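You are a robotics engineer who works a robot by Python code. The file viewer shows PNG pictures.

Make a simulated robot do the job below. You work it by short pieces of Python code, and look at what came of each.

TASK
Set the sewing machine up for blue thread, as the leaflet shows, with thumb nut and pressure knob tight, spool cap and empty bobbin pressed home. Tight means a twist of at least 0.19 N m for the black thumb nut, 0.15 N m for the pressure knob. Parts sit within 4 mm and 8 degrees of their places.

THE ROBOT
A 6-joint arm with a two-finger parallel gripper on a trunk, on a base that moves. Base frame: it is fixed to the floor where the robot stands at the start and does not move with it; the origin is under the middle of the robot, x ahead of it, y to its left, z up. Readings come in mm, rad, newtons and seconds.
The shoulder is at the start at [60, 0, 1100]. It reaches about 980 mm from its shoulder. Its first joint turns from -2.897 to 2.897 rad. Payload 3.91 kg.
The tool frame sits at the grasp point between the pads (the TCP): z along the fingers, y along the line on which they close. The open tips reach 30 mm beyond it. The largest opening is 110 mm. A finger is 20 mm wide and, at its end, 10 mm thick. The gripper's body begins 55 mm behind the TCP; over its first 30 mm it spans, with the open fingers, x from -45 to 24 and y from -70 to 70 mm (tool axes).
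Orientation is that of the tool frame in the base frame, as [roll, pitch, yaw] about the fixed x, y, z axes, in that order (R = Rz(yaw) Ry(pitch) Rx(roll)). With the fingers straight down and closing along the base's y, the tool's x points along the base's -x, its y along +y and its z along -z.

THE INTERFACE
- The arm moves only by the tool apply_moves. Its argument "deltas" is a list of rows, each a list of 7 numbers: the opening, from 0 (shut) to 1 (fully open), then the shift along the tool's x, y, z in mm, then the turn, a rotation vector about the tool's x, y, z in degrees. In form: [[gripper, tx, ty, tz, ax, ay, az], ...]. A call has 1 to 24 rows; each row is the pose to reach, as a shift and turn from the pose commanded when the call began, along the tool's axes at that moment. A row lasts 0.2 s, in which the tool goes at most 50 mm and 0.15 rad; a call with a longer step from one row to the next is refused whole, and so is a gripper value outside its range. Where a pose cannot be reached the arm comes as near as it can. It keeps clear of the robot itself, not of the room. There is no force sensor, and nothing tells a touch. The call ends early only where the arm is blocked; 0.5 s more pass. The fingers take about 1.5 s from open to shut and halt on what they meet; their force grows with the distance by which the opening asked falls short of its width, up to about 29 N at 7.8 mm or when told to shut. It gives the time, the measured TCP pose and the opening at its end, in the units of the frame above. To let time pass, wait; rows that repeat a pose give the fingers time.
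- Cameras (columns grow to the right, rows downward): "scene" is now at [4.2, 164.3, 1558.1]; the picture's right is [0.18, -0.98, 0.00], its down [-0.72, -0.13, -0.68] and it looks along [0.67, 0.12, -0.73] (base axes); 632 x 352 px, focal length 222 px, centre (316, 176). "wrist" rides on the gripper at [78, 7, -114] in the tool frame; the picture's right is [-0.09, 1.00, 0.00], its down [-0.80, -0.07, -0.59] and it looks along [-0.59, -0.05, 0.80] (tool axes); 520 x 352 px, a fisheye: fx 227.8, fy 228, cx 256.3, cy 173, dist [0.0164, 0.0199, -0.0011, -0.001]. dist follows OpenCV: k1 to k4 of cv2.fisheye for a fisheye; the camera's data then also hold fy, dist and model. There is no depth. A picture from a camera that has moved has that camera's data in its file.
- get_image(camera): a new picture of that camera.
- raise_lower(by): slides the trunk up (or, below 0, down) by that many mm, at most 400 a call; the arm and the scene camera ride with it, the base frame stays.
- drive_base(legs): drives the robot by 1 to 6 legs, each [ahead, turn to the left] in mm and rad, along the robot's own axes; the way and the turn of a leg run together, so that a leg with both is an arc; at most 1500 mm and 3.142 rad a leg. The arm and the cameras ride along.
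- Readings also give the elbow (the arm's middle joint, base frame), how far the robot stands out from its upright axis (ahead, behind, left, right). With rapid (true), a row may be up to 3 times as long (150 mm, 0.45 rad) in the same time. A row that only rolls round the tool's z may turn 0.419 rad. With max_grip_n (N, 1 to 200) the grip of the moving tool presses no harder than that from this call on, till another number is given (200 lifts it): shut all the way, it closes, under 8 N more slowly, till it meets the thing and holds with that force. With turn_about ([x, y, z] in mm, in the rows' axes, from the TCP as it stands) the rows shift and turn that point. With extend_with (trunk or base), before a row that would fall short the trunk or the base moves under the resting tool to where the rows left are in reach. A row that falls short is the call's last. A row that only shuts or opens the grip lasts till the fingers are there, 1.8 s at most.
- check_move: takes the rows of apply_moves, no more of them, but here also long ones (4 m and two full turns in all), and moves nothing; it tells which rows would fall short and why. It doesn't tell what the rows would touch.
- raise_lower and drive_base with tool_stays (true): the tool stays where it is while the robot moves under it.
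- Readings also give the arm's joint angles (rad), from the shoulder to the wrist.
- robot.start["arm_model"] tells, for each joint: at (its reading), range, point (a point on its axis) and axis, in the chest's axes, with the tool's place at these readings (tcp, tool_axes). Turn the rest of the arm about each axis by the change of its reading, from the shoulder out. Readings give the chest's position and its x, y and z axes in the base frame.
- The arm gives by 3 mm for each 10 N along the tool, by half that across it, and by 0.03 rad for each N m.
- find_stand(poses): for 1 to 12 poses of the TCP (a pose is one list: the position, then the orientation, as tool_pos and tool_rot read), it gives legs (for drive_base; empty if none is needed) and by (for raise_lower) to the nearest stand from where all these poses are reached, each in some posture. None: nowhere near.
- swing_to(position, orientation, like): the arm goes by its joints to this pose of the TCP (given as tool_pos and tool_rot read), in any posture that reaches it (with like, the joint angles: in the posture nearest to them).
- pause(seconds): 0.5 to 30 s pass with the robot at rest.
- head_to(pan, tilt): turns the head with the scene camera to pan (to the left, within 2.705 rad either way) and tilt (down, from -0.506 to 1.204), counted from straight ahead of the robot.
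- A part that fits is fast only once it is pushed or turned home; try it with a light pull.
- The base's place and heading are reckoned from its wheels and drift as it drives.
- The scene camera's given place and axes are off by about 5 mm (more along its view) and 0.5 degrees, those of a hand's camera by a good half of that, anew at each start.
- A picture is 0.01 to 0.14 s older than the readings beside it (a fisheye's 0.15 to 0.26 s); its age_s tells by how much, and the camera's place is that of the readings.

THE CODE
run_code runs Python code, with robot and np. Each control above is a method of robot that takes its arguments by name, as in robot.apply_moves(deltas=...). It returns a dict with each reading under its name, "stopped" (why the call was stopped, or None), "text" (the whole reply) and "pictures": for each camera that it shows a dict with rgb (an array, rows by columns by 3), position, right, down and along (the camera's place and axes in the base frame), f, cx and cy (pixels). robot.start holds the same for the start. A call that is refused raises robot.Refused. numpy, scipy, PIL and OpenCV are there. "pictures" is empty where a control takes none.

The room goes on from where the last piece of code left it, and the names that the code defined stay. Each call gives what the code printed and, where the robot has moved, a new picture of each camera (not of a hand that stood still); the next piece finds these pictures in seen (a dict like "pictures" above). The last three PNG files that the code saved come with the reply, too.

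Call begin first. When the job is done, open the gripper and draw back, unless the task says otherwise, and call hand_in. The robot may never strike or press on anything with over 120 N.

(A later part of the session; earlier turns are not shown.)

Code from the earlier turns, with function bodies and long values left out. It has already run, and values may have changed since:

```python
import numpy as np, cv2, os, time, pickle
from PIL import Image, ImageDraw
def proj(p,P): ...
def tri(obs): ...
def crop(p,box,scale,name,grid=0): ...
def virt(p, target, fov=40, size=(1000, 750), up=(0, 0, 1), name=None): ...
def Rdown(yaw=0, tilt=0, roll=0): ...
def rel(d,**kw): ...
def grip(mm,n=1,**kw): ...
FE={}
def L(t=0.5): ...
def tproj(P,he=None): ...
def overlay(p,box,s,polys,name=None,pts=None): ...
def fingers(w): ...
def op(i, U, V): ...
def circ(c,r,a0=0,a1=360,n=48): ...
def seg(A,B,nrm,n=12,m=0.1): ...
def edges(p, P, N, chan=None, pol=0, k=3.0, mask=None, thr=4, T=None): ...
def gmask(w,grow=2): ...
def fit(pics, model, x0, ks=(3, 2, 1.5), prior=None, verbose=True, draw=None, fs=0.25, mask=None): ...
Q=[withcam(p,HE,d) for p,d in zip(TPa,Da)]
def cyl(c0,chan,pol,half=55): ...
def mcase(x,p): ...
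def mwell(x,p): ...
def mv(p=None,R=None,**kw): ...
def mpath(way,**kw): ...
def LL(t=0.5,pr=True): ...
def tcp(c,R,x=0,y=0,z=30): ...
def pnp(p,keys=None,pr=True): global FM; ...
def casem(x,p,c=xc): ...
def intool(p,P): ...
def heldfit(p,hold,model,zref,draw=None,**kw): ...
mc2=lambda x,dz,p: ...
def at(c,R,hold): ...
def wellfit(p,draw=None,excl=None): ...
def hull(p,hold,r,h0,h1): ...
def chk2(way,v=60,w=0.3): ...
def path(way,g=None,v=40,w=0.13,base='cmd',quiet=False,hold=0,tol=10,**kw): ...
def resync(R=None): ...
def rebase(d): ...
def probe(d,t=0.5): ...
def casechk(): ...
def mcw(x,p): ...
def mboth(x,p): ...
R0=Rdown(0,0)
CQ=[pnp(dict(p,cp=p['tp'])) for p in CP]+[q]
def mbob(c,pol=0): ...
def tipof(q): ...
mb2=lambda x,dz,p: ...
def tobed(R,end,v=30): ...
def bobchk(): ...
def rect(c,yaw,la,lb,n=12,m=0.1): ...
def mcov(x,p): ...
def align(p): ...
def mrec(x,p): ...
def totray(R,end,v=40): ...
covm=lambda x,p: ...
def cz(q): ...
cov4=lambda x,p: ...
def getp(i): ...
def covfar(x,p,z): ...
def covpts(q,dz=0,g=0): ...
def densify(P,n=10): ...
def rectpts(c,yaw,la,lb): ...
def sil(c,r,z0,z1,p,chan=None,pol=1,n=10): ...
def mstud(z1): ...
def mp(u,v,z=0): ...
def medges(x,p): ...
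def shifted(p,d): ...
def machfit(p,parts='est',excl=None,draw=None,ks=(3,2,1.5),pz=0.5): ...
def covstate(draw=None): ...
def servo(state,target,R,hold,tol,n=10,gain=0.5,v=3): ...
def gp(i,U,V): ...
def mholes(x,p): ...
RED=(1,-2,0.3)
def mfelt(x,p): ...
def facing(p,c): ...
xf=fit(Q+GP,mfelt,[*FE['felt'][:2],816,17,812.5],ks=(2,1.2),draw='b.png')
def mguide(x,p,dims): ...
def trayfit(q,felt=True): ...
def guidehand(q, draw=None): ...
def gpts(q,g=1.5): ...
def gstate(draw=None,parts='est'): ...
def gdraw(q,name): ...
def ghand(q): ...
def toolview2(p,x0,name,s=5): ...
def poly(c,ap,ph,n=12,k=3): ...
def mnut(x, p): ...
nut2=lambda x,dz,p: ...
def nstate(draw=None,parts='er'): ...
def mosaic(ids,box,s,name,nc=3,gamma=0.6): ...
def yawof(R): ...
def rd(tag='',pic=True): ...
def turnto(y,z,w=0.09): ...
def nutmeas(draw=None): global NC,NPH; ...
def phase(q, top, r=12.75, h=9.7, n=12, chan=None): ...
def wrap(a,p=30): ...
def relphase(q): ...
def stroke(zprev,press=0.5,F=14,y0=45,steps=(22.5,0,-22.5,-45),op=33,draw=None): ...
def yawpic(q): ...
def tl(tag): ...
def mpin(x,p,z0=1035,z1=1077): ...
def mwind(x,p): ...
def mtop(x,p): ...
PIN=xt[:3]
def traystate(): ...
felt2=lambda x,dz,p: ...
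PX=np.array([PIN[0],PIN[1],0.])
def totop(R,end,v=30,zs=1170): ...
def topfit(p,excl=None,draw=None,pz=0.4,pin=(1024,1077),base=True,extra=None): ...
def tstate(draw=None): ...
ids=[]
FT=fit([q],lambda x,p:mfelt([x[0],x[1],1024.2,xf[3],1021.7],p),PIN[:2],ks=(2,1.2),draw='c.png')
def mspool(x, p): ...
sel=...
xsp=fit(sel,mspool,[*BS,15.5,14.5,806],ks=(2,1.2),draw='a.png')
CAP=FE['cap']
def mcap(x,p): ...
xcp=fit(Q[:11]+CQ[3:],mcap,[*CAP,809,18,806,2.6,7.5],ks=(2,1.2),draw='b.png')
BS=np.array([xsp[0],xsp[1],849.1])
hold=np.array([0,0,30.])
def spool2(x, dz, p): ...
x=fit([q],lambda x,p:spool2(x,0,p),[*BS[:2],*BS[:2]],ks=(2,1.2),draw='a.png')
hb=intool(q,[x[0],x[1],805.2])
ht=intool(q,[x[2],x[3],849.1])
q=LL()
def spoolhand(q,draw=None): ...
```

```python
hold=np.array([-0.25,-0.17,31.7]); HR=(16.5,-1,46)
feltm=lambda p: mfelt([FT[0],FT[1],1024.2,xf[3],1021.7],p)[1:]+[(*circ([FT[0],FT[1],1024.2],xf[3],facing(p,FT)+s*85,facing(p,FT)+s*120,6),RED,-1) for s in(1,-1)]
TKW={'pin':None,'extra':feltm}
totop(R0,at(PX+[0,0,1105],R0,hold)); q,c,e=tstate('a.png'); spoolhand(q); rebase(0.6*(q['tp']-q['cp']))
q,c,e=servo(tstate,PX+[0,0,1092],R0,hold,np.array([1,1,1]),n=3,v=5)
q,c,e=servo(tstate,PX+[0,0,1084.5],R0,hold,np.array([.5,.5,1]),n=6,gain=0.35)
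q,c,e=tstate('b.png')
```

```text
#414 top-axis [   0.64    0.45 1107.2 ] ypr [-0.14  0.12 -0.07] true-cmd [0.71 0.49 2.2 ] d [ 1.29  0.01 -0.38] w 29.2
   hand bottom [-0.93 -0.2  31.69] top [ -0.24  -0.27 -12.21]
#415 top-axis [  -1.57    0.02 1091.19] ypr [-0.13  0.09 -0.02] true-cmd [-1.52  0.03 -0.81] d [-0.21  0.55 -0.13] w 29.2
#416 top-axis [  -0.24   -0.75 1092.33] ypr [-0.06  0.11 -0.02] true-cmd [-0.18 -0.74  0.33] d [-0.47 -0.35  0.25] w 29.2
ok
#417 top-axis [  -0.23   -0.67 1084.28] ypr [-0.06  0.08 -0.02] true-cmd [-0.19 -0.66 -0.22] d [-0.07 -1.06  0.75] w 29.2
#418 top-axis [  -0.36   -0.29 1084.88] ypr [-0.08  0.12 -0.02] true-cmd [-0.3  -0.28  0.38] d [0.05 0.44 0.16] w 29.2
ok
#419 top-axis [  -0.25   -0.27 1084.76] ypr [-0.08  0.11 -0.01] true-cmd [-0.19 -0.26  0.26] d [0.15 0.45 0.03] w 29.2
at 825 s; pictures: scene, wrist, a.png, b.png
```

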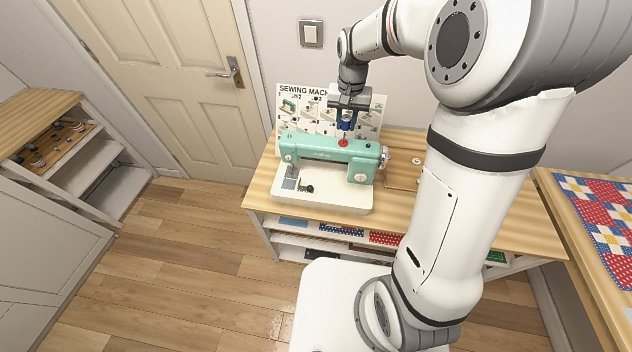

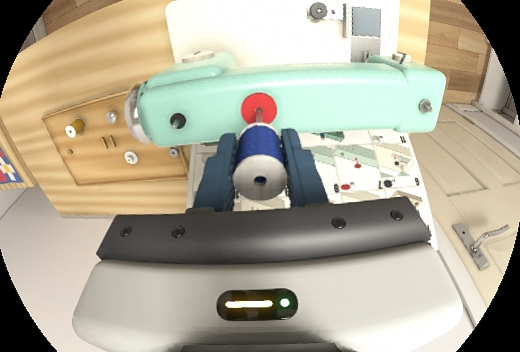

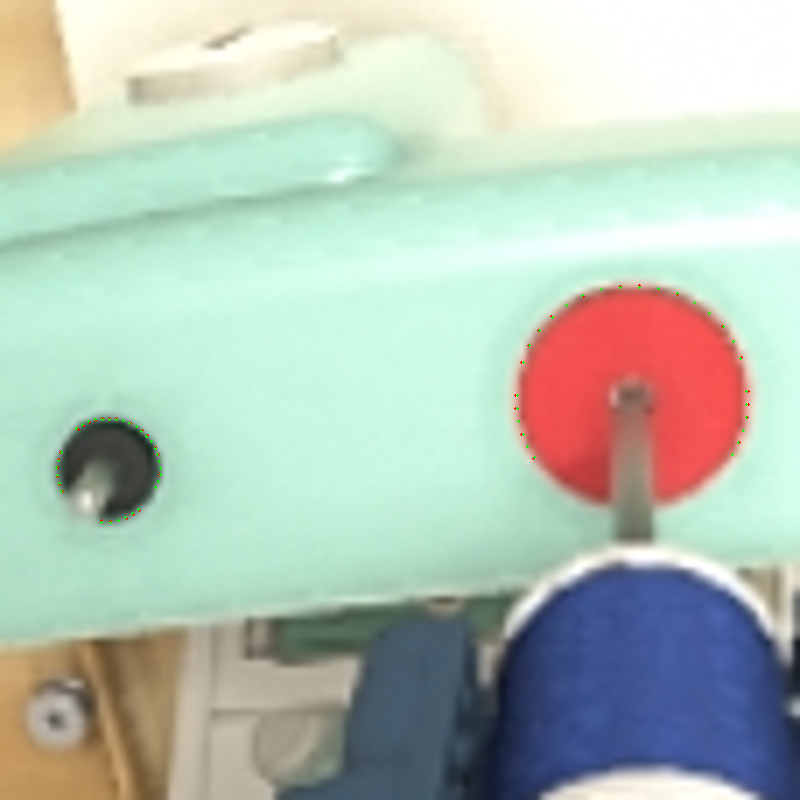

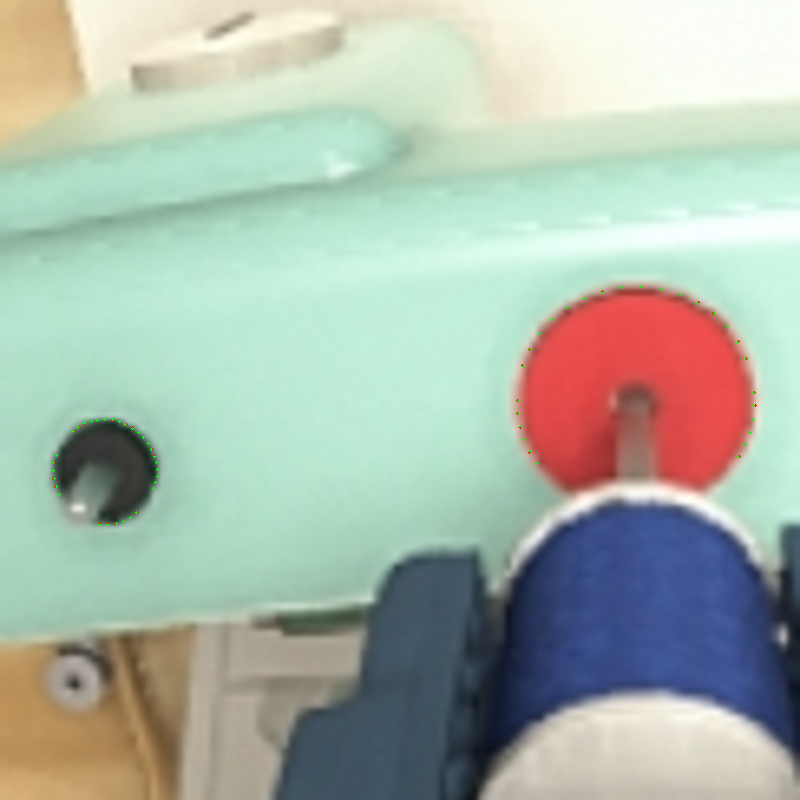

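```python
import inspect
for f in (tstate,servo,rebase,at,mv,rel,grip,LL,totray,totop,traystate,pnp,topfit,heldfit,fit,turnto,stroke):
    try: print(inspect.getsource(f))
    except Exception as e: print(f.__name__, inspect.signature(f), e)
r=tstate()
print(r if not isinstance(r,tuple) else [type(x) for x in r])
```

```text
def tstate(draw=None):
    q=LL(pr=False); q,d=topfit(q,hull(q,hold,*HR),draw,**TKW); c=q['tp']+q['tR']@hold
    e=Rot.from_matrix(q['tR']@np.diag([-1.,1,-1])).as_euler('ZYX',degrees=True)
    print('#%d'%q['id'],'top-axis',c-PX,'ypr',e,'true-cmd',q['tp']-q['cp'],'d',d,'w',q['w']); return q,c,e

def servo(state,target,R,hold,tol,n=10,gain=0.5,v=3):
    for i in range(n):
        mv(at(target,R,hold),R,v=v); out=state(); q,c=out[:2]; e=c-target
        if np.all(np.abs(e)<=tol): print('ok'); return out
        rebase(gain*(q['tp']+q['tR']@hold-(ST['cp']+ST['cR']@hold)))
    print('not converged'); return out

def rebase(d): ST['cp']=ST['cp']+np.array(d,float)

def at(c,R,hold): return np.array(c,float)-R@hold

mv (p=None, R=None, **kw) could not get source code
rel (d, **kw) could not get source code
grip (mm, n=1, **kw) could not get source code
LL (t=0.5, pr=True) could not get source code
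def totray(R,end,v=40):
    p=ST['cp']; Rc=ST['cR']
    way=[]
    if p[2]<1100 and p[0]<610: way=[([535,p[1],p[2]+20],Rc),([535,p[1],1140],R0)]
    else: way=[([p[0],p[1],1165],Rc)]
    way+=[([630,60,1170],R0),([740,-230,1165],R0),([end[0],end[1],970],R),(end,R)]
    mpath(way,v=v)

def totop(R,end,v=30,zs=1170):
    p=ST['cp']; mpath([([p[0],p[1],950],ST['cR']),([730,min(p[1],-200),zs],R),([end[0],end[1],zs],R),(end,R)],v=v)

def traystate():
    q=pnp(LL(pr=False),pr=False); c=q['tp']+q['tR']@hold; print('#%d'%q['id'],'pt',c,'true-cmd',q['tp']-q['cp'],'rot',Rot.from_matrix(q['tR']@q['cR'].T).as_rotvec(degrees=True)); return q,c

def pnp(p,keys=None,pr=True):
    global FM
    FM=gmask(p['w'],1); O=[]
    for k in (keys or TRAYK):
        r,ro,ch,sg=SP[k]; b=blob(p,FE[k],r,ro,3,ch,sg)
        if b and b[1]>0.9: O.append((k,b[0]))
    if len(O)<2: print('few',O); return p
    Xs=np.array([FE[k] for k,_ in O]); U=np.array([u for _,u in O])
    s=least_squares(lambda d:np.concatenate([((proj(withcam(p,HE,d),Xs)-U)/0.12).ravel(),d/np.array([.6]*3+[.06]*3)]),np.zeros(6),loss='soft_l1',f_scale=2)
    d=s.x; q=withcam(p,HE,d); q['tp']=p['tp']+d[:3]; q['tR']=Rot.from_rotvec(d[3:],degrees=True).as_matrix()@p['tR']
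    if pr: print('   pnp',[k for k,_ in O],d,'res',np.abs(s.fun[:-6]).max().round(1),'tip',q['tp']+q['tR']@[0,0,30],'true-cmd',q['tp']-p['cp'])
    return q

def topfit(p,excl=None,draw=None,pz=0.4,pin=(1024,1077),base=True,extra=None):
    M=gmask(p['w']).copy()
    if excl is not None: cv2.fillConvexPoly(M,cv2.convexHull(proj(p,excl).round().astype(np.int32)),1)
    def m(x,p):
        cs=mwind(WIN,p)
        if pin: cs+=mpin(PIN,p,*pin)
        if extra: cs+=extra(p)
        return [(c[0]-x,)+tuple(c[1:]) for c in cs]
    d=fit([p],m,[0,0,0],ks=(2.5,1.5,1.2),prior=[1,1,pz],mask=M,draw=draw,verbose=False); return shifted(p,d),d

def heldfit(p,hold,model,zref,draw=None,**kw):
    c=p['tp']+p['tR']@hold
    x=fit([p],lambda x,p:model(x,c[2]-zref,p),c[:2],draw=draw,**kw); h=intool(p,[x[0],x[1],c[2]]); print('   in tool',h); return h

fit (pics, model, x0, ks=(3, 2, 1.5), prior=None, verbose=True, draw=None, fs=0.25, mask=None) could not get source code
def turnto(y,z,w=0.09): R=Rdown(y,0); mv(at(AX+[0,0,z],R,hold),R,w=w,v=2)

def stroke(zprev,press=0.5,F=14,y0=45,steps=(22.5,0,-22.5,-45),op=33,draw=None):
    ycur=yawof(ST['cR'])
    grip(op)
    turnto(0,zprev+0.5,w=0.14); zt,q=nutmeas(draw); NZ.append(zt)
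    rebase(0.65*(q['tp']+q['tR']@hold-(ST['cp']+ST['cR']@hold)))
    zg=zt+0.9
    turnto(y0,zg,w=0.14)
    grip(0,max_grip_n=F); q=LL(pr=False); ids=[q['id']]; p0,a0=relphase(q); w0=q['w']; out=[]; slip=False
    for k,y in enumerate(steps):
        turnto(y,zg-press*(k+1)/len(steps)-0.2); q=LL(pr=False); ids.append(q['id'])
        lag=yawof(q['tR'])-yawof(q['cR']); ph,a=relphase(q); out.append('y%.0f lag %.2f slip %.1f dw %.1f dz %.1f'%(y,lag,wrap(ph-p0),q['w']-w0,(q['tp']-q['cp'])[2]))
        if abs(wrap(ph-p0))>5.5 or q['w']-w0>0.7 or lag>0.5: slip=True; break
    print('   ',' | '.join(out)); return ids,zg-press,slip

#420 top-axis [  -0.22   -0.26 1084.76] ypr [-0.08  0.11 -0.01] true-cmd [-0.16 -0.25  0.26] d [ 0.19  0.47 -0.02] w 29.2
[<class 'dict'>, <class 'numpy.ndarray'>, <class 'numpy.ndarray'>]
at 826 s; pictures: scene, wrist
```

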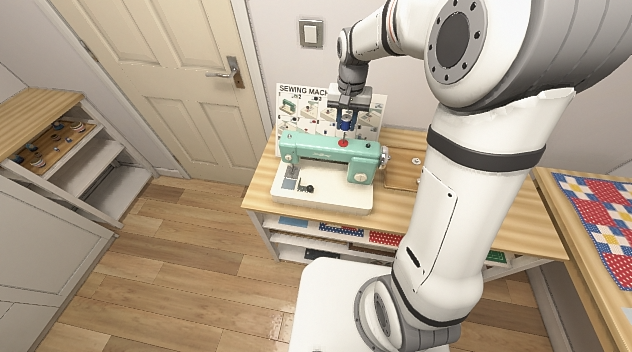

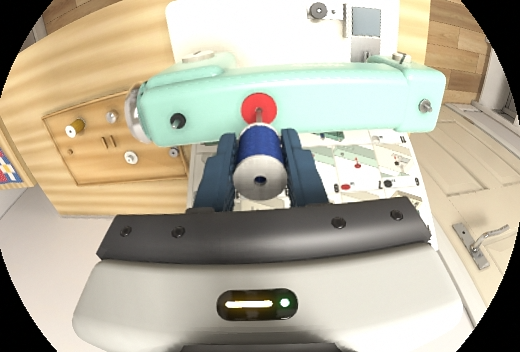

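```python
print(PX)
for z in (1083,1081.3,1079.6,1078,1076):
    mv(at(PX+[0,0,z],R0,hold),R0,v=1); q,c,e=tstate()
    if (q['tp']-q['cp'])[2]>2: print('contact?'); break
    d=q['tp']-q['cp']; rebase([0.4*d[0],0.4*d[1],0])
print(spoolhand(q))
```

```text
[657.09  57.94   0.  ]
#421 top-axis [  -0.15   -0.1  1083.75] ypr [-0.1   0.12 -0.05] true-cmd [-0.08 -0.07  0.75] d [ 0.09  0.49 -0.92] w 29.2
#422 top-axis [   0.12   -1.13 1082.4 ] ypr [-0.12  0.04 -0.02] true-cmd [ 0.14 -1.11  1.1 ] d [-0.61  0.25 -0.13] w 29.2
#423 top-axis [   0.2    -0.01 1079.64] ypr [-0.15  0.1  -0.04] true-cmd [0.26 0.01 0.04] d [-0.31 -0.26 -0.36] w 29.2
#424 top-axis [  -0.65   -0.16 1078.34] ypr [-0.11  0.08 -0.03] true-cmd [-0.6  -0.14  0.34] d [-0.04  0.67 -0.13] w 29.2
#425 top-axis [   0.45    1.05 1076.26] ypr [-0.07  0.08 -0.04] true-cmd [0.5  1.07 0.26] d [-0.41  0.01 -0.32] w 29.2
   hand bottom [-0.92 -0.19 31.69] top [ -0.22  -0.3  -12.21]
(array([-0.92, -0.19, 31.69]), array([ -0.22,  -0.3 , -12.21]))
at 832 s; pictures: scene, wrist
```

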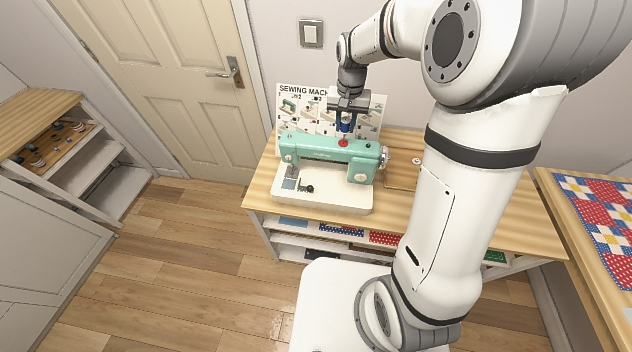

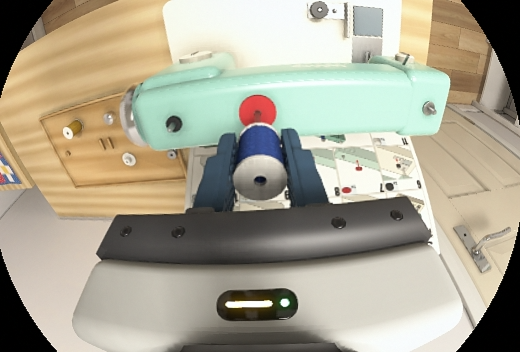

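```python
for z in (1072,1066,1059,1051,1043,1036,1030):
    mv(at(PX+[0,0,z],R0,hold),R0,v=2.5); q,c,e=tstate()
    if (q['tp']-q['cp'])[2]>2.5: print('contact?'); break
    d=q['tp']-q['cp']; rebase([0.4*d[0],0.4*d[1],0])
print(spoolhand(q))
```

```text
#426 top-axis [   0.92    0.04 1071.02] ypr [-0.14  0.08  0.01] true-cmd [ 0.97  0.03 -0.98] d [ 0.52 -0.61 -0.66] w 29.2
#427 top-axis [  -0.51    0.33 1065.55] ypr [-0.12  0.05 -0.03] true-cmd [-0.48  0.35 -0.45] d [-0.32  0.14 -0.11] w 29.2
#428 top-axis [  -0.62    0.41 1058.76] ypr [-0.1   0.06 -0.05] true-cmd [-0.59  0.44 -0.24] d [-0.07 -0.16 -0.39] w 29.2
#429 top-axis [   0.3     0.68 1051.2 ] ypr [-0.11  0.07 -0.04] true-cmd [0.33 0.7  0.2 ] d [-0.01  0.18 -0.15] w 29.2
#430 top-axis [   0.27   -0.85 1042.81] ypr [-0.12  0.09 -0.03] true-cmd [ 0.32 -0.83 -0.19] d [ 0.28 -0.29 -0.31] w 29.2
#431 top-axis [  -0.26   -0.86 1035.05] ypr [-0.11  0.07 -0.03] true-cmd [-0.22 -0.84 -0.95] d [-0.7   0.24 -0.74] w 29.2
#432 top-axis [   0.2    -0.94 1030.55] ypr [-0.11  0.11 -0.06] true-cmd [ 0.27 -0.91  0.55] d [ 0.55  0.39 -0.04] w 29.2
   hand bottom [-0.92 -0.22 31.69] top [  0.06  -0.17 -12.21]
(array([-0.92, -0.22, 31.69]), array([  0.06,  -0.17, -12.21]))
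at 842 s; pictures: scene, wrist
```

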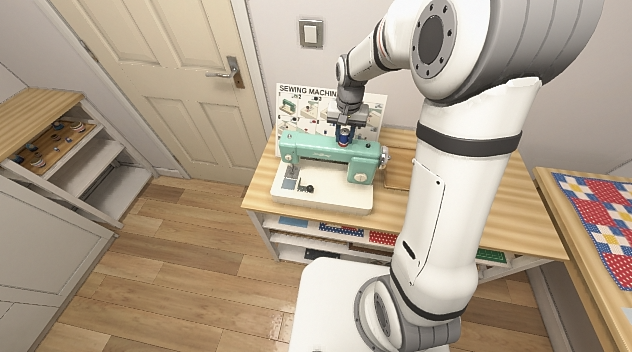

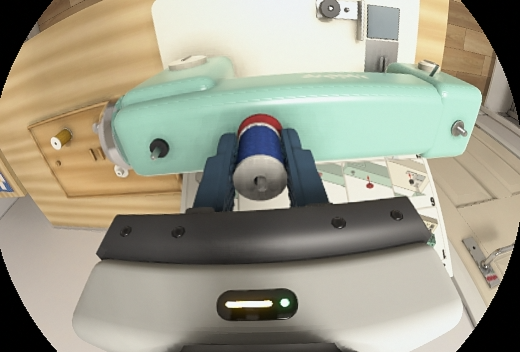

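```python
for z in (1026.5,1024.4):
    mv(at(PX+[0,0,z],R0,hold),R0,v=1.5); q,c,e=tstate()
    d=q['tp']-q['cp']; rebase([0.4*d[0],0.4*d[1],0])
print(spoolhand(q))
grip(42)
q=LL(); 
rel([0,0,30],v=6); SPV=[LL()['id']]
rel([0,0,45],v=10); SPV.append(LL()['id'])
mosaic([q['id']]+SPV,(190,60,330,230),3,'m.png',3)
```

```text
#433 top-axis [  -0.62    0.25 1026.91] ypr [-0.18  0.11 -0.06] true-cmd [-0.56  0.28  0.41] d [ 0.5   0.67 -0.23] w 29.2
#434 top-axis [  -0.36    0.31 1026.61] ypr [-0.18  0.11 -0.05] true-cmd [-0.3   0.35  2.21] d [ 0.65  0.71 -0.33] w 29.2
   hand bottom [-0.94 -0.2  31.69] top [  0.03  -0.29 -12.21]
(array([-0.94, -0.2 , 31.69]), array([  0.03,  -0.29, -12.21]))
grip 42 -> 42.2 None
#435 cmd [ 656.72   58.25 1056.1 ] tip [ 655.62   58.15 1028.29] meas-cmd [-1.05 -0.07  2.19] [-0.06  0.11 -0.18] w 42.2 q [0.0, 0.895, 0.356]
t 846.8 p [ 656.32   57.42 1086.4 ] yaw,tilt,roll [-0.16 -0.06 -0.03] w 42.2 q [-0.323, 0.293, 0.0, 1.883, 0.0, 0.965, 0.354] stopped None
#436 cmd [ 656.72   58.25 1086.1 ] tip [ 657.48   57.75 1056.44] meas-cmd [ 0.79 -0.49  0.34] [-0.02  0.07 -0.11] w 42.2 q [0.0, 0.967, 0.354]
t 848.7 p [ 656.89   60.08 1131.3 ] yaw,tilt,roll [-0.16 -0.06 -0.03] w 42.2 q [-0.323, 0.246, 0.0, 1.819, 0.0, 1.079, 0.354] stopped None
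#437 cmd [ 656.72   58.25 1131.1 ] tip [ 657.73   58.77 1101.32] meas-cmd [1.03 0.53 0.22] [-0.03  0.05 -0.16] w 42.2 q [0.0, 1.079, 0.354]
at 849 s; pictures: scene, wrist, m.png
```

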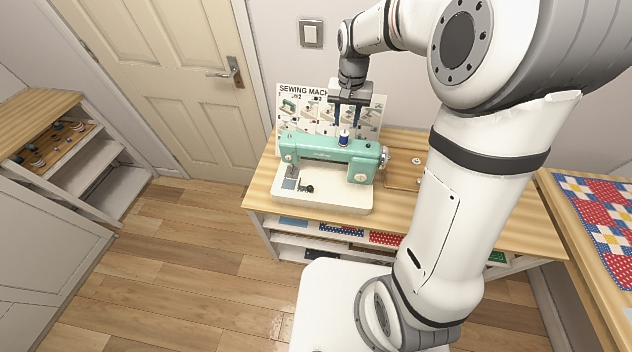

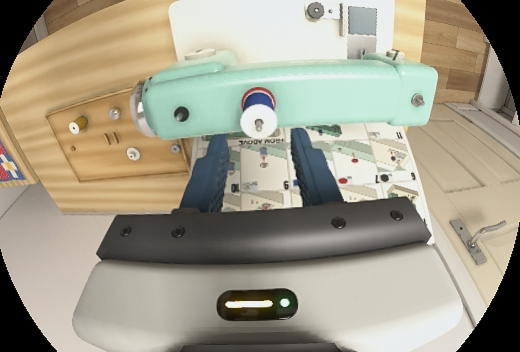

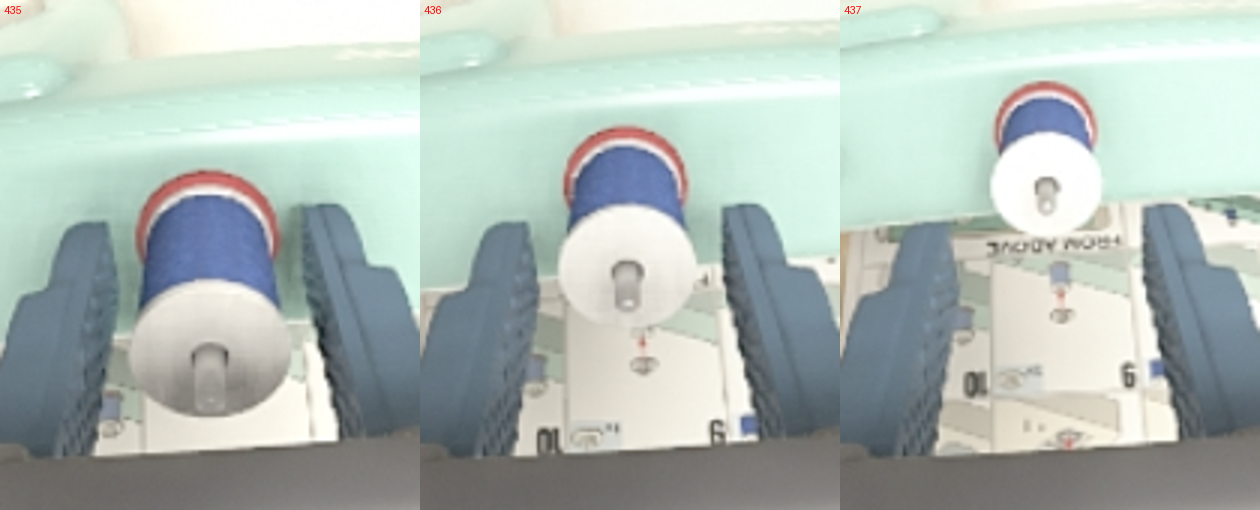

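```python
Q=[]
for i in (435,436,437):
    q=getp(i)
    ex=np.vstack([circ(PX+[0,0,z],16.5)[0] for z in (1023,1085)])
    q,d=topfit(q,ex,None,**TKW); Q.append(q)
    x=fit([q],lambda x,p:[(*circ([x[0],x[1],x[2]],15.0,facing(p,PX)-100,facing(p,PX)+100,30),(1,0,-0.3),-1)],[*PX[:2],1068.3],prior=[.5,.5,3],verbose=False)
    print(i,d,'spool top',x)
POST=np.array([655.3,237.65,0])
mv([655,237.65,1131],R0,v=30); grip(60)
PV=[]
mv([655,237.65,1075],R0,v=12); PV.append(LL()['id'])
mv([675,237.65,1075],R0,v=12); PV.append(LL()['id'])
for y in (60,-60):
    mv([655,237.65,1085],Rdown(y,0),v=12); PV.append(LL()['id'])
mv([655,237.65,1100],R0,v=12)
Is=[np.array(virt(getp(i),POST+[0,0,1028],fov=16,size=(450,450))) if True else 0 for i in PV+[45,46]]
print(type(Is[0]),np.shape(Is[0]))
```

```text
435 [ 1.06  0.3  -0.32] spool top [ 658.28   58.14 1063.53]
436 [0.11 0.78 0.14] spool top [ 656.68   58.09 1066.44]
437 [ 0.22 -0.61 -0.11] spool top [ 656.43   58.14 1067.24]
grip 60 -> 60.3 None
#438 cmd [ 655.    237.65 1075.  ] tip [ 655.21  238.24 1045.12] meas-cmd [0.29 0.65 0.12] [-0.12  0.16 -0.17] w 60.3 q [0.0, 1.051, 0.661]
#439 cmd [ 675.    237.65 1075.  ] tip [ 674.61  237.88 1045.02] meas-cmd [-0.31  0.29  0.02] [-0.1   0.15 -0.12] w 60.3 q [0.0, 1.073, 0.639]
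#440 cmd [ 655.    237.65 1085.  ] tip [ 654.12  237.66 1055.54] meas-cmd [-0.92  0.03  0.54] [-0.04 -0.07 -0.08] w 60.3 q [-0.002, 1.066, -0.386]
#441 cmd [ 655.    237.65 1085.  ] tip [ 655.61  238.62 1055.24] meas-cmd [0.6  1.08 0.24] [-0.22 -0.02  0.11] w 60.3 q [-0.005, 1.07, 1.709]
<class 'numpy.ndarray'> ()
at 864 s; pictures: scene, wrist
```

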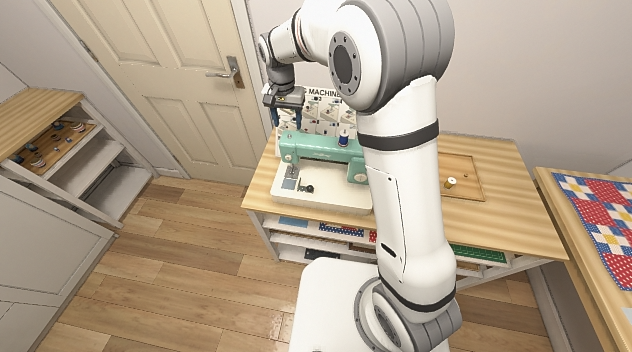

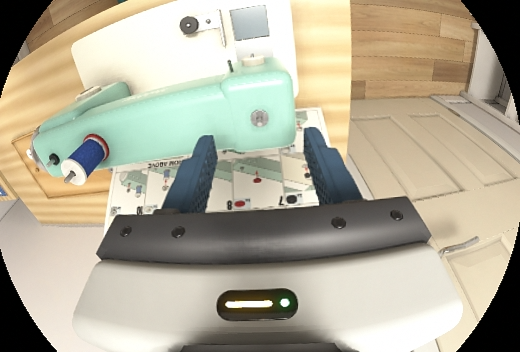

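```python
def zoom(ps,target,half=24,s=9,name='z.png',nc=3,polys=None,gamma=1.0):
    Is=[]
    for p in ps:
        if isinstance(p,(int,np.integer)): p=getp(p)
        u=np.round(np.ravel(proj(p,np.array(target,float)))).astype(int); box=np.array([u[0]-half,u[1]-half,u[0]+half,u[1]+half])
        im=(255*(p['rgb']/255.)**gamma).astype(np.uint8)
        I=crop(im,tuple(box),s,None); d=ImageDraw.Draw(I); d.text((4,4),str(p.get('id')),fill=(255,0,0))
        for P in (polys(p) if polys else []):
            uv=(proj(p,P)-box[:2]+.5)*s
            for x in uv: d.ellipse([x[0]-1,x[1]-1,x[0]+1,x[1]+1],fill=(255,0,0))
        Is.append(np.array(I))
    while len(Is)%nc: Is.append(Is[0]*0)
    Image.fromarray(np.vstack([np.hstack(Is[i:i+nc]) for i in range(0,len(Is),nc)])).save(name)
zoom(PV+[45,46],POST+[0,0,1028],polys=lambda p:[circ(POST+[0,0,1024],8,n=24)[0],circ(POST+[0,0,1035.5],2.7,n=10)[0]])
zoom(PV+[45,46],POST+[0,0,1028],name='z2.png',gamma=1.5)
```

```text
at 864 s; pictures: z.png, z2.png
```

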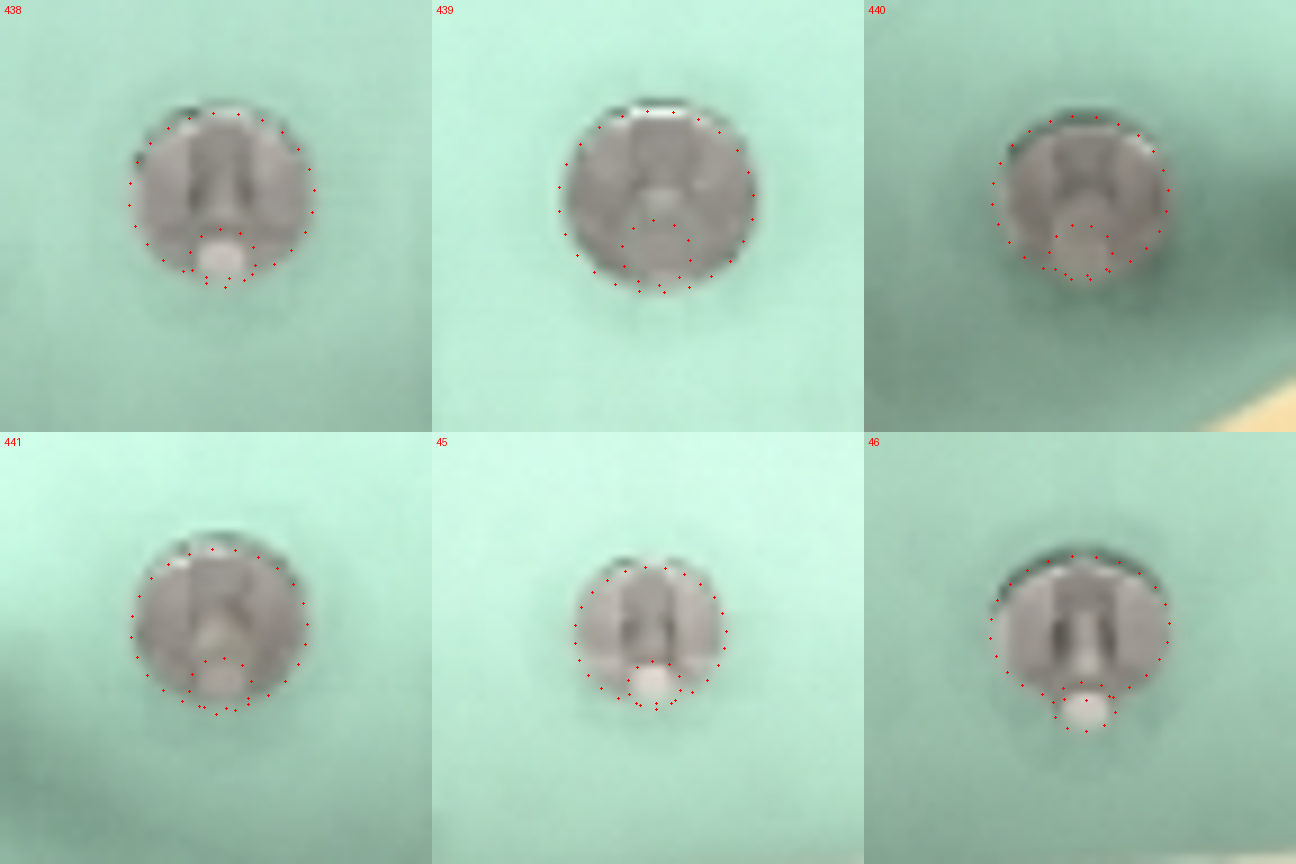

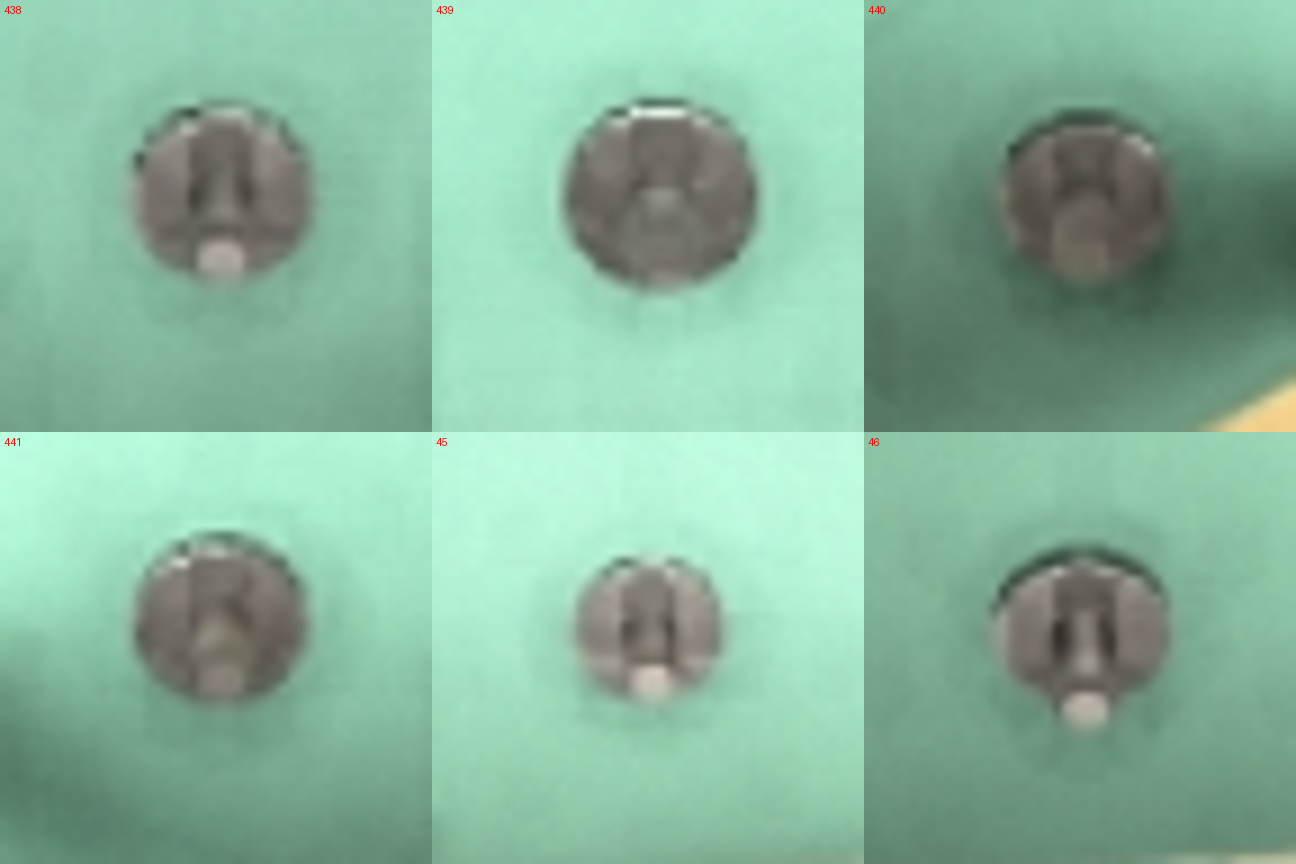

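```python
def mpost(x,p):
    f=facing(p,x); ch=(-1,1,0)
    return [(*circ([x[0],x[1],x[2]],x[4],f+100,f+150,8),ch,1),(*circ([x[0],x[1],x[2]],x[4],f+210,f+260,8),ch,1),(*circ([x[0],x[1],x[3]],x[4],f-80,f+80,20),ch,1)]
ps=[getp(i) for i in PV+[44,45,46,47,48]]
xpo=fit(ps,mpost,[655.3,237.65,1023.5,1021.4,7.8],prior=[2,2,2,0.3,1]); print(xpo)
for p in ps:
    print(p['id'],fit([p],lambda x,p:mpost([x[0],x[1],*xpo[2:]],p),xpo[:2],verbose=False)-xpo[:2])
obs=[]
for i,(u,v) in ((438,(222,259)),(45,(652-432,682-432)),(46,(1086-864,710-432)),(441,(220,680-432))):
    p=getp(i); c=np.round(np.ravel(proj(p,POST+[0,0,1028]))); obs.append((p,c[0]-24+u/9-.5,c[1]-24+v/9-.5))
try: print(tri(obs))
except Exception as e: print(e); print(tri([(p,(u,v)) for p,u,v in obs]))
TRAYK=['ys','cap','eb']
totray(R0,[815.8,-259.9,900])
q=pnp(LL())
```

```text
fit [ 655.03  237.99 1024.65 1023.76    7.9 ] n 293 mad 0.226
[ 655.03  237.99 1024.65 1023.76    7.9 ]
438 [ 0.17 -0.36]
439 [-0.18  0.1 ]
440 [-0.04  0.16]
441 [0.06 0.46]
Traceback (most recent call last):
  File "code105", line 7, in <module>
    print(p['id'],fit([p],lambda x,p:mpost([x[0],x[1],*xpo[2:]],p),xpo[:2],verbose=False)-xpo[:2])
                  ~~~^^^^^^^^^^^^^^^^^^^^^^^^^^^^^^^^^^^^^^^^^^^^^^^^^^^^^^^^^^^^^^^^^^^^
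ValueError: need at least one array to concatenate
at 864 s; pictures: none, as the robot has not moved
```

```python
obs=[]
for i,(u,v) in ((438,(222,259)),(45,(652-432,682-432)),(46,(1086-864,710-432)),(441,(220,680-432))):
    p=getp(i); c=np.round(np.ravel(proj(p,POST+[0,0,1028]))); obs.append((p,c[0]-24+u/9-.5,c[1]-24+v/9-.5))
try: print(tri(obs))
except Exception as e: print(e); print(tri([(p,(u,v)) for p,u,v in obs]))
TRAYK=['ys','cap','eb']
totray(R0,[815.8,-259.9,900])
q=pnp(LL())
```

```text
(array([ 655.28,  237.68, 1035.27]), [[0.2, -0.2], [0.3, 0.3], [-0.1, -0.5], [0.1, 0.6]])
#442 cmd [ 815.8 -259.9  900. ] tip [ 818.28 -263.96  871.49] meas-cmd [ 2.51 -4.12  1.49] [0.12 0.05 0.14] w 60.3 q [0.002, 0.826, -0.257]
   pnp ['cap', 'eb'] [-0.29  0.12 -0.81 -0.01  0.    0.01] res 0.4 tip [ 817.99 -263.85  870.68] true-cmd [ 2.22 -4.    0.68]
at 869 s; pictures: scene, wrist
```

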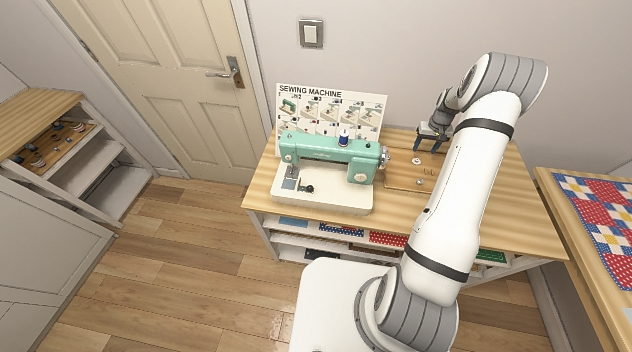

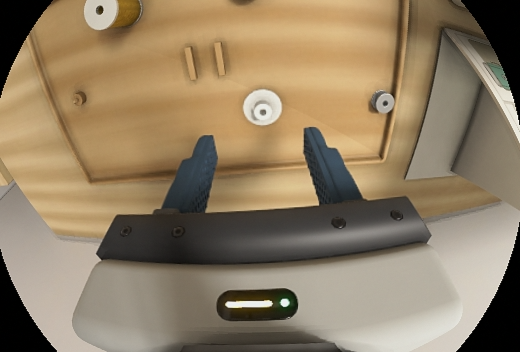

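```python
rebase(0.8*(q['tp']-q['cp']))
grip(30)
hold=np.array([0,-0.25,30.])
CC=np.array([xcp[0],xcp[1],0])
def capstate():
    q=LL(pr=False); d=fit([q],lambda d,p:[(c[0]-d,)+tuple(c[1:]) for c in mcap(xcp,p)],[0,0,0],ks=(3,1.5,1.2),prior=[1,1,0.5],mask=gmask(q['w']),verbose=False,draw='cap.png')
    q=shifted(q,d); c=q['tp']+q['tR']@hold; print('#%d'%q['id'],'pt-cap',c-CC,'true-cmd',q['tp']-q['cp'],'d',d,'w',q['w']); return q,c
mv(at(CC+[0,0,835],R0,hold),R0,v=10); q,c=capstate(); rebase(0.6*(q['tp']-q['cp']))
mv(at(CC+[0,0,822],R0,hold),R0,v=5); q,c=capstate(); rebase(0.5*(q['tp']-q['cp']))
q,c=servo(capstate,CC+[0,0,810.0],R0,hold,[0.6,0.6,0.6],n=6)
```

```text
grip 30 -> 30.4 None
#443 pt-cap [ -1.53   3.1  835.43] true-cmd [-1.5   3.05  0.43] d [ 0.56  0.85 -0.36] w 30.4
#444 pt-cap [ -2.23   0.89 821.42] true-cmd [-2.23  0.87 -0.58] d [-0.01  0.84 -0.37] w 30.4
#445 pt-cap [ -0.61   0.63 810.08] true-cmd [-0.6   0.62  0.08] d [ 0.2   0.34 -0.09] w 30.4
#446 pt-cap [ -0.43   0.61 809.82] true-cmd [-0.42  0.59 -0.18] d [ 0.16  0.28 -0.04] w 30.4
#447 pt-cap [ -0.43   0.61 809.83] true-cmd [-0.42  0.6  -0.17] d [ 0.16  0.29 -0.04] w 30.4
#448 pt-cap [  0.83   0.89 809.17] true-cmd [ 0.83  0.86 -0.83] d [ 0.19 -0.77 -0.51] w 30.4
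#449 pt-cap [  0.82   0.84 809.38] true-cmd [ 0.82  0.81 -0.62] d [ 0.13 -0.8  -0.35] w 30.4
#450 pt-cap [  0.85   0.3  810.18] true-cmd [0.89 0.27 0.18] d [ 0.65 -0.11 -0.18] w 30.4
not converged
at 880 s; pictures: scene, wrist, cap.png
```

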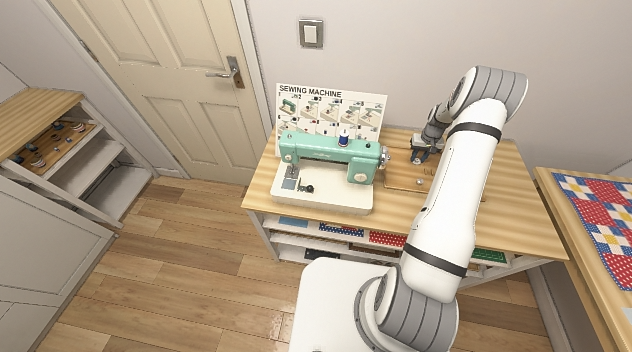

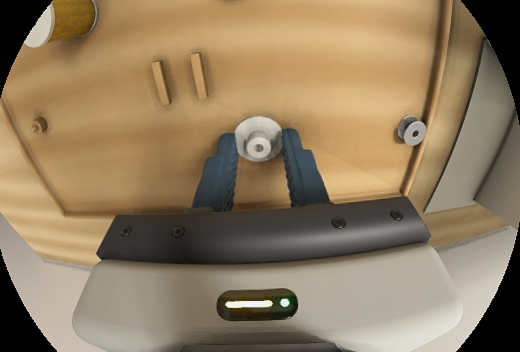

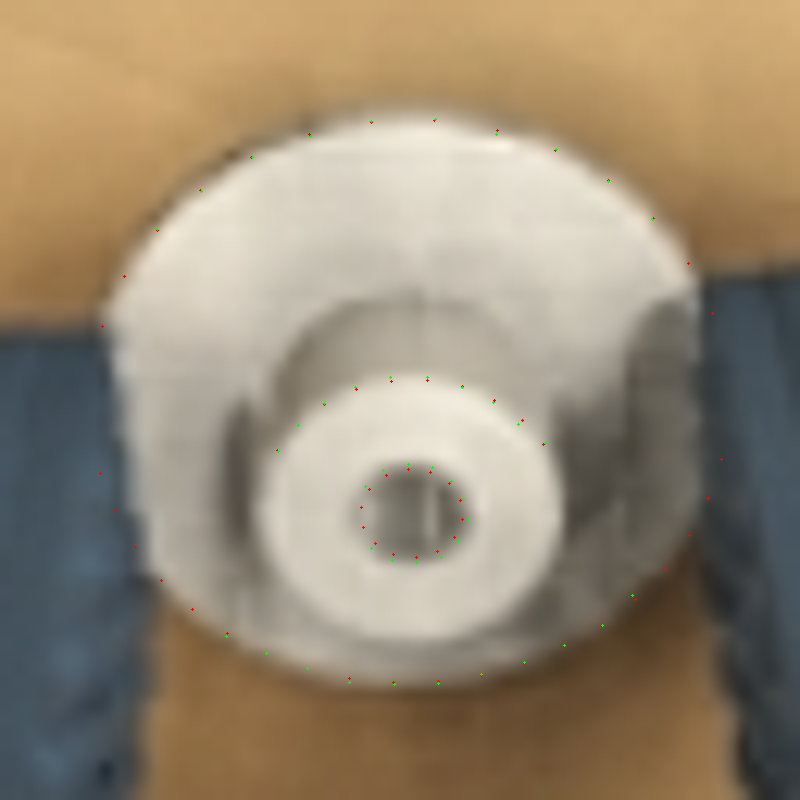

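```python
grip(0,max_grip_n=22)
q,c=capstate()
hold=intool(q,CC+[0,0,805.3]); print('hold',hold)
rel([0,0,25],v=5)
q=LL()
def capm(x,dz,p):
    f=facing(p,x); z=xcp[3]+dz; zt=xcp[2]+dz
    return [(*circ([x[0],x[1],z],18,f+150,f+210,12),(0,0,1),-1),(*circ([x[0],x[1],z],18,f-25,f+25,10),(0,0,1),-1),(*circ([x[0],x[1],zt],2.9,n=14),None,1),(*circ([x[0],x[1],zt],8.02,f-60,f+60,10),None,-1)]
h=heldfit(q,hold,capm,805.3,draw='cap.png')
```

```text
grip 0 -> 15.0 None
#451 pt-cap [  0.7   -0.12 810.63] true-cmd [ 0.35 -0.29  0.54] d [ 0.92 -0.36 -0.03] w 15.0
hold [ 0.68 -0.14 35.33]
t 883.4 p [ 815.78 -258.52  864.3 ] yaw,tilt,roll [ 0.07 -0.    0.03] w 15.0 q [0.278, 0.923, 0.0, 1.452, 0.002, 0.768, -0.25] stopped None
#452 cmd [ 816.23 -259.53  865.09] tip [ 815.79 -259.37  834.83] meas-cmd [-0.35  0.13 -0.26] [0.07 0.17 0.07] w 15.0 q [0.002, 0.77, -0.25]
fit [ 814.54 -259.29] n 29 mad 0.165
   in tool [ 1.23  0.07 35.34]
at 884 s; pictures: scene, wrist, cap.png
```

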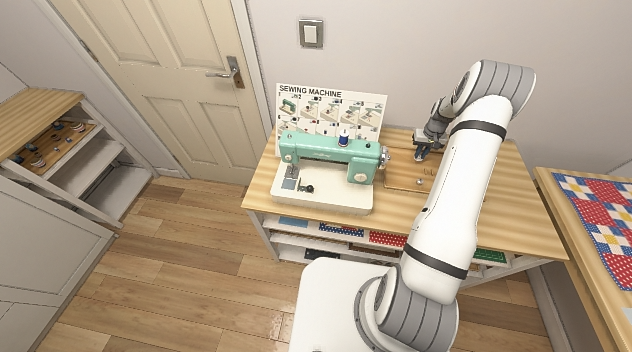

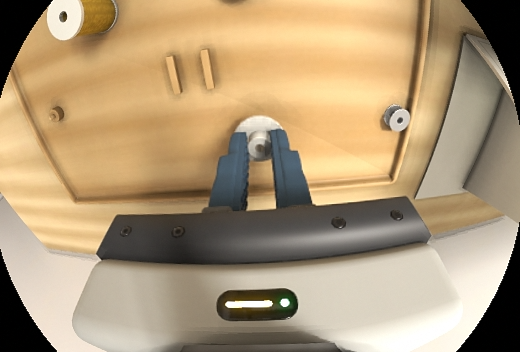

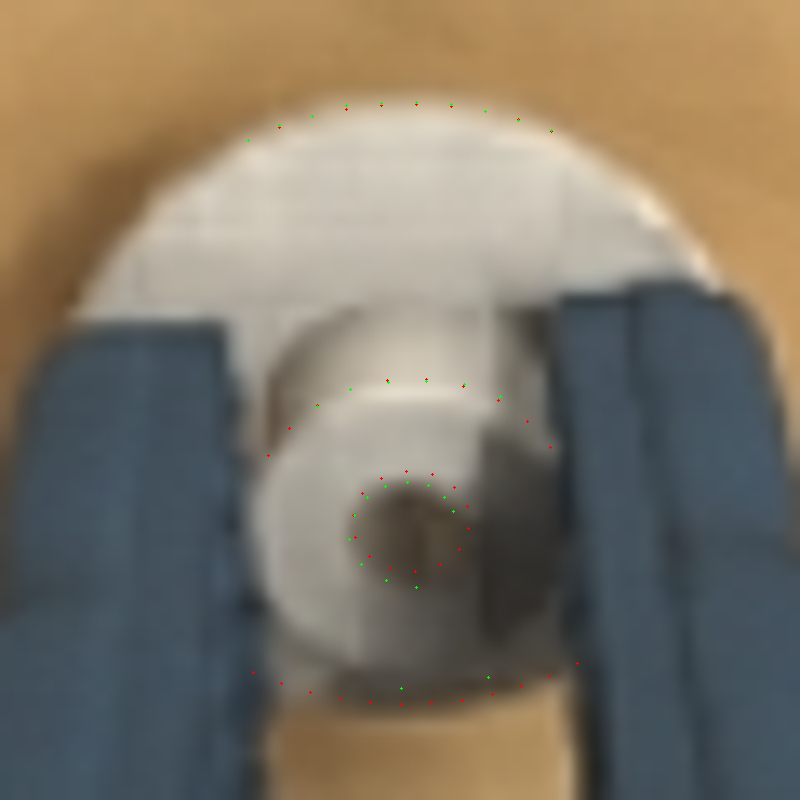

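```python
zoom([450,451,452],q['tp']+q['tR']@hold+[0,0,6],half=1,s=1) if False else None
mosaic([450,451,452],(228,108,292,172),7,'m.png',3,gamma=0.8)
def caphand(q,draw=None,pr=True):
    b=q['tp']+q['tR']@hold
    def m(x,p):
        f=facing(p,x); z=b[2]+2.65; zt=b[2]+13.45
        return [(*circ([x[0],x[1],z],x[4],f+130,f+230,24),(-0.6,0,1),-1),(*circ([x[0],x[1],z],x[4],f-15,f+15,8),(-0.6,0,1),-1),(*circ([x[2],x[3],zt],x[5],n=20),None,1)]
    x=fit([q],m,[*b[:2],*b[:2],18,3.0],ks=(2,1.2),prior=[2,2,2,2,0.2,0.3],draw=draw,verbose=False)
    B=intool(q,[x[0],x[1],b[2]]); T=intool(q,[x[2],x[3],b[2]+13.45])
    if pr: print('   cap bottom',B,'top',T,x[4:])
    return B,T
for i in (450,451,452): caphand(getp(i),'cap.png')
```

```text
cap bottom [ 0.67 -0.82 35.33] top [ 0.54 -0.64 21.88] [18.19  3.05]
   cap bottom [ 0.62 -0.14 35.33] top [ 0.54  0.17 21.88] [18.18  3.09]
   cap bottom [ 1.61 -0.42 35.34] top [ 0.58 -0.17 21.88] [17.76  2.91]
at 884 s; pictures: m.png, cap.png
```

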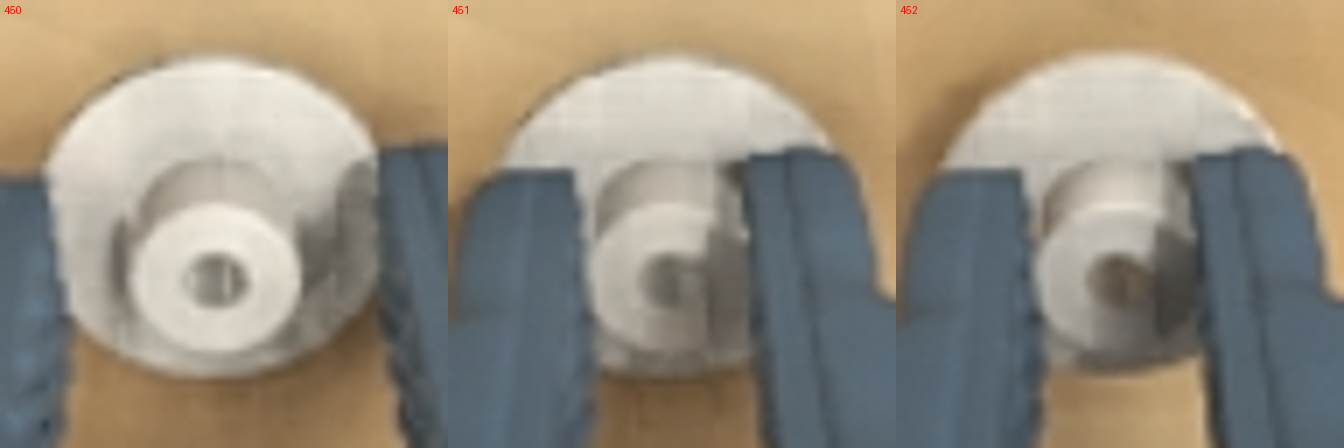

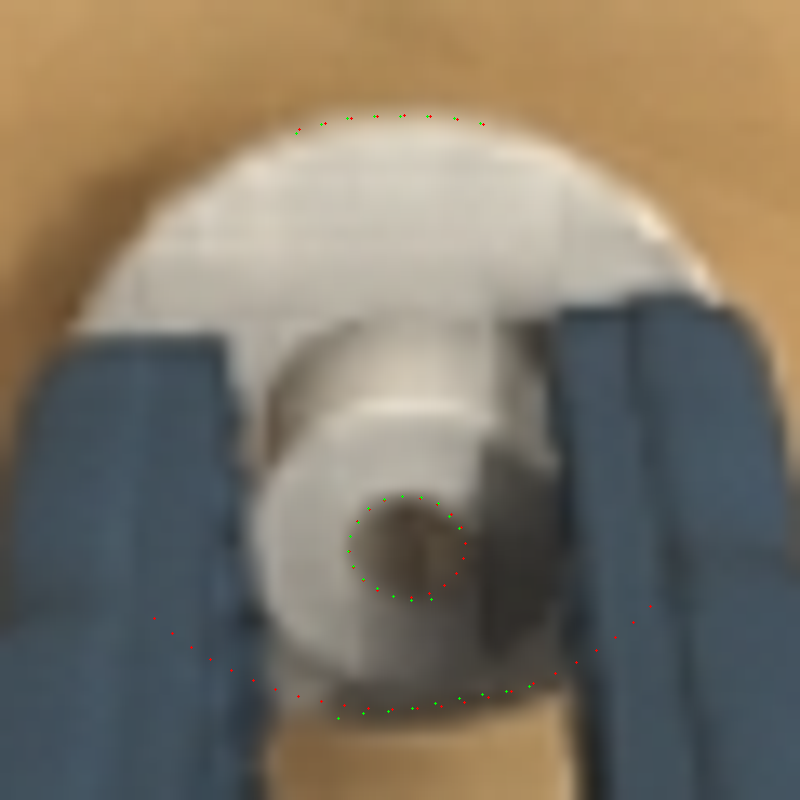

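```python
hold=np.array([1.3,-0.25,35.3])
totop(R0,at(PX+[25,70,1100],R0,hold))
mv(at(PX+[12,70,1050],R0,hold),R0,v=12)
q=LL(); caphand(q,'cap.png'); mosaic([450,451,q['id']],(228,108,292,172),7,'m.png',3,gamma=0.8)
```

```text
#453 cmd [ 670.39  128.19 1085.3 ] tip [ 670.68  128.29 1055.94] meas-cmd [0.33 0.07 0.64] [0.05 0.07 0.07] w 15.0 q [0.003, 1.009, 0.468]
   cap bottom [ 0.06 -0.08 35.3 ] top [ 0.48 -0.12 21.85] [18.01  3.04]
at 892 s; pictures: scene, wrist, cap.png, m.png
```

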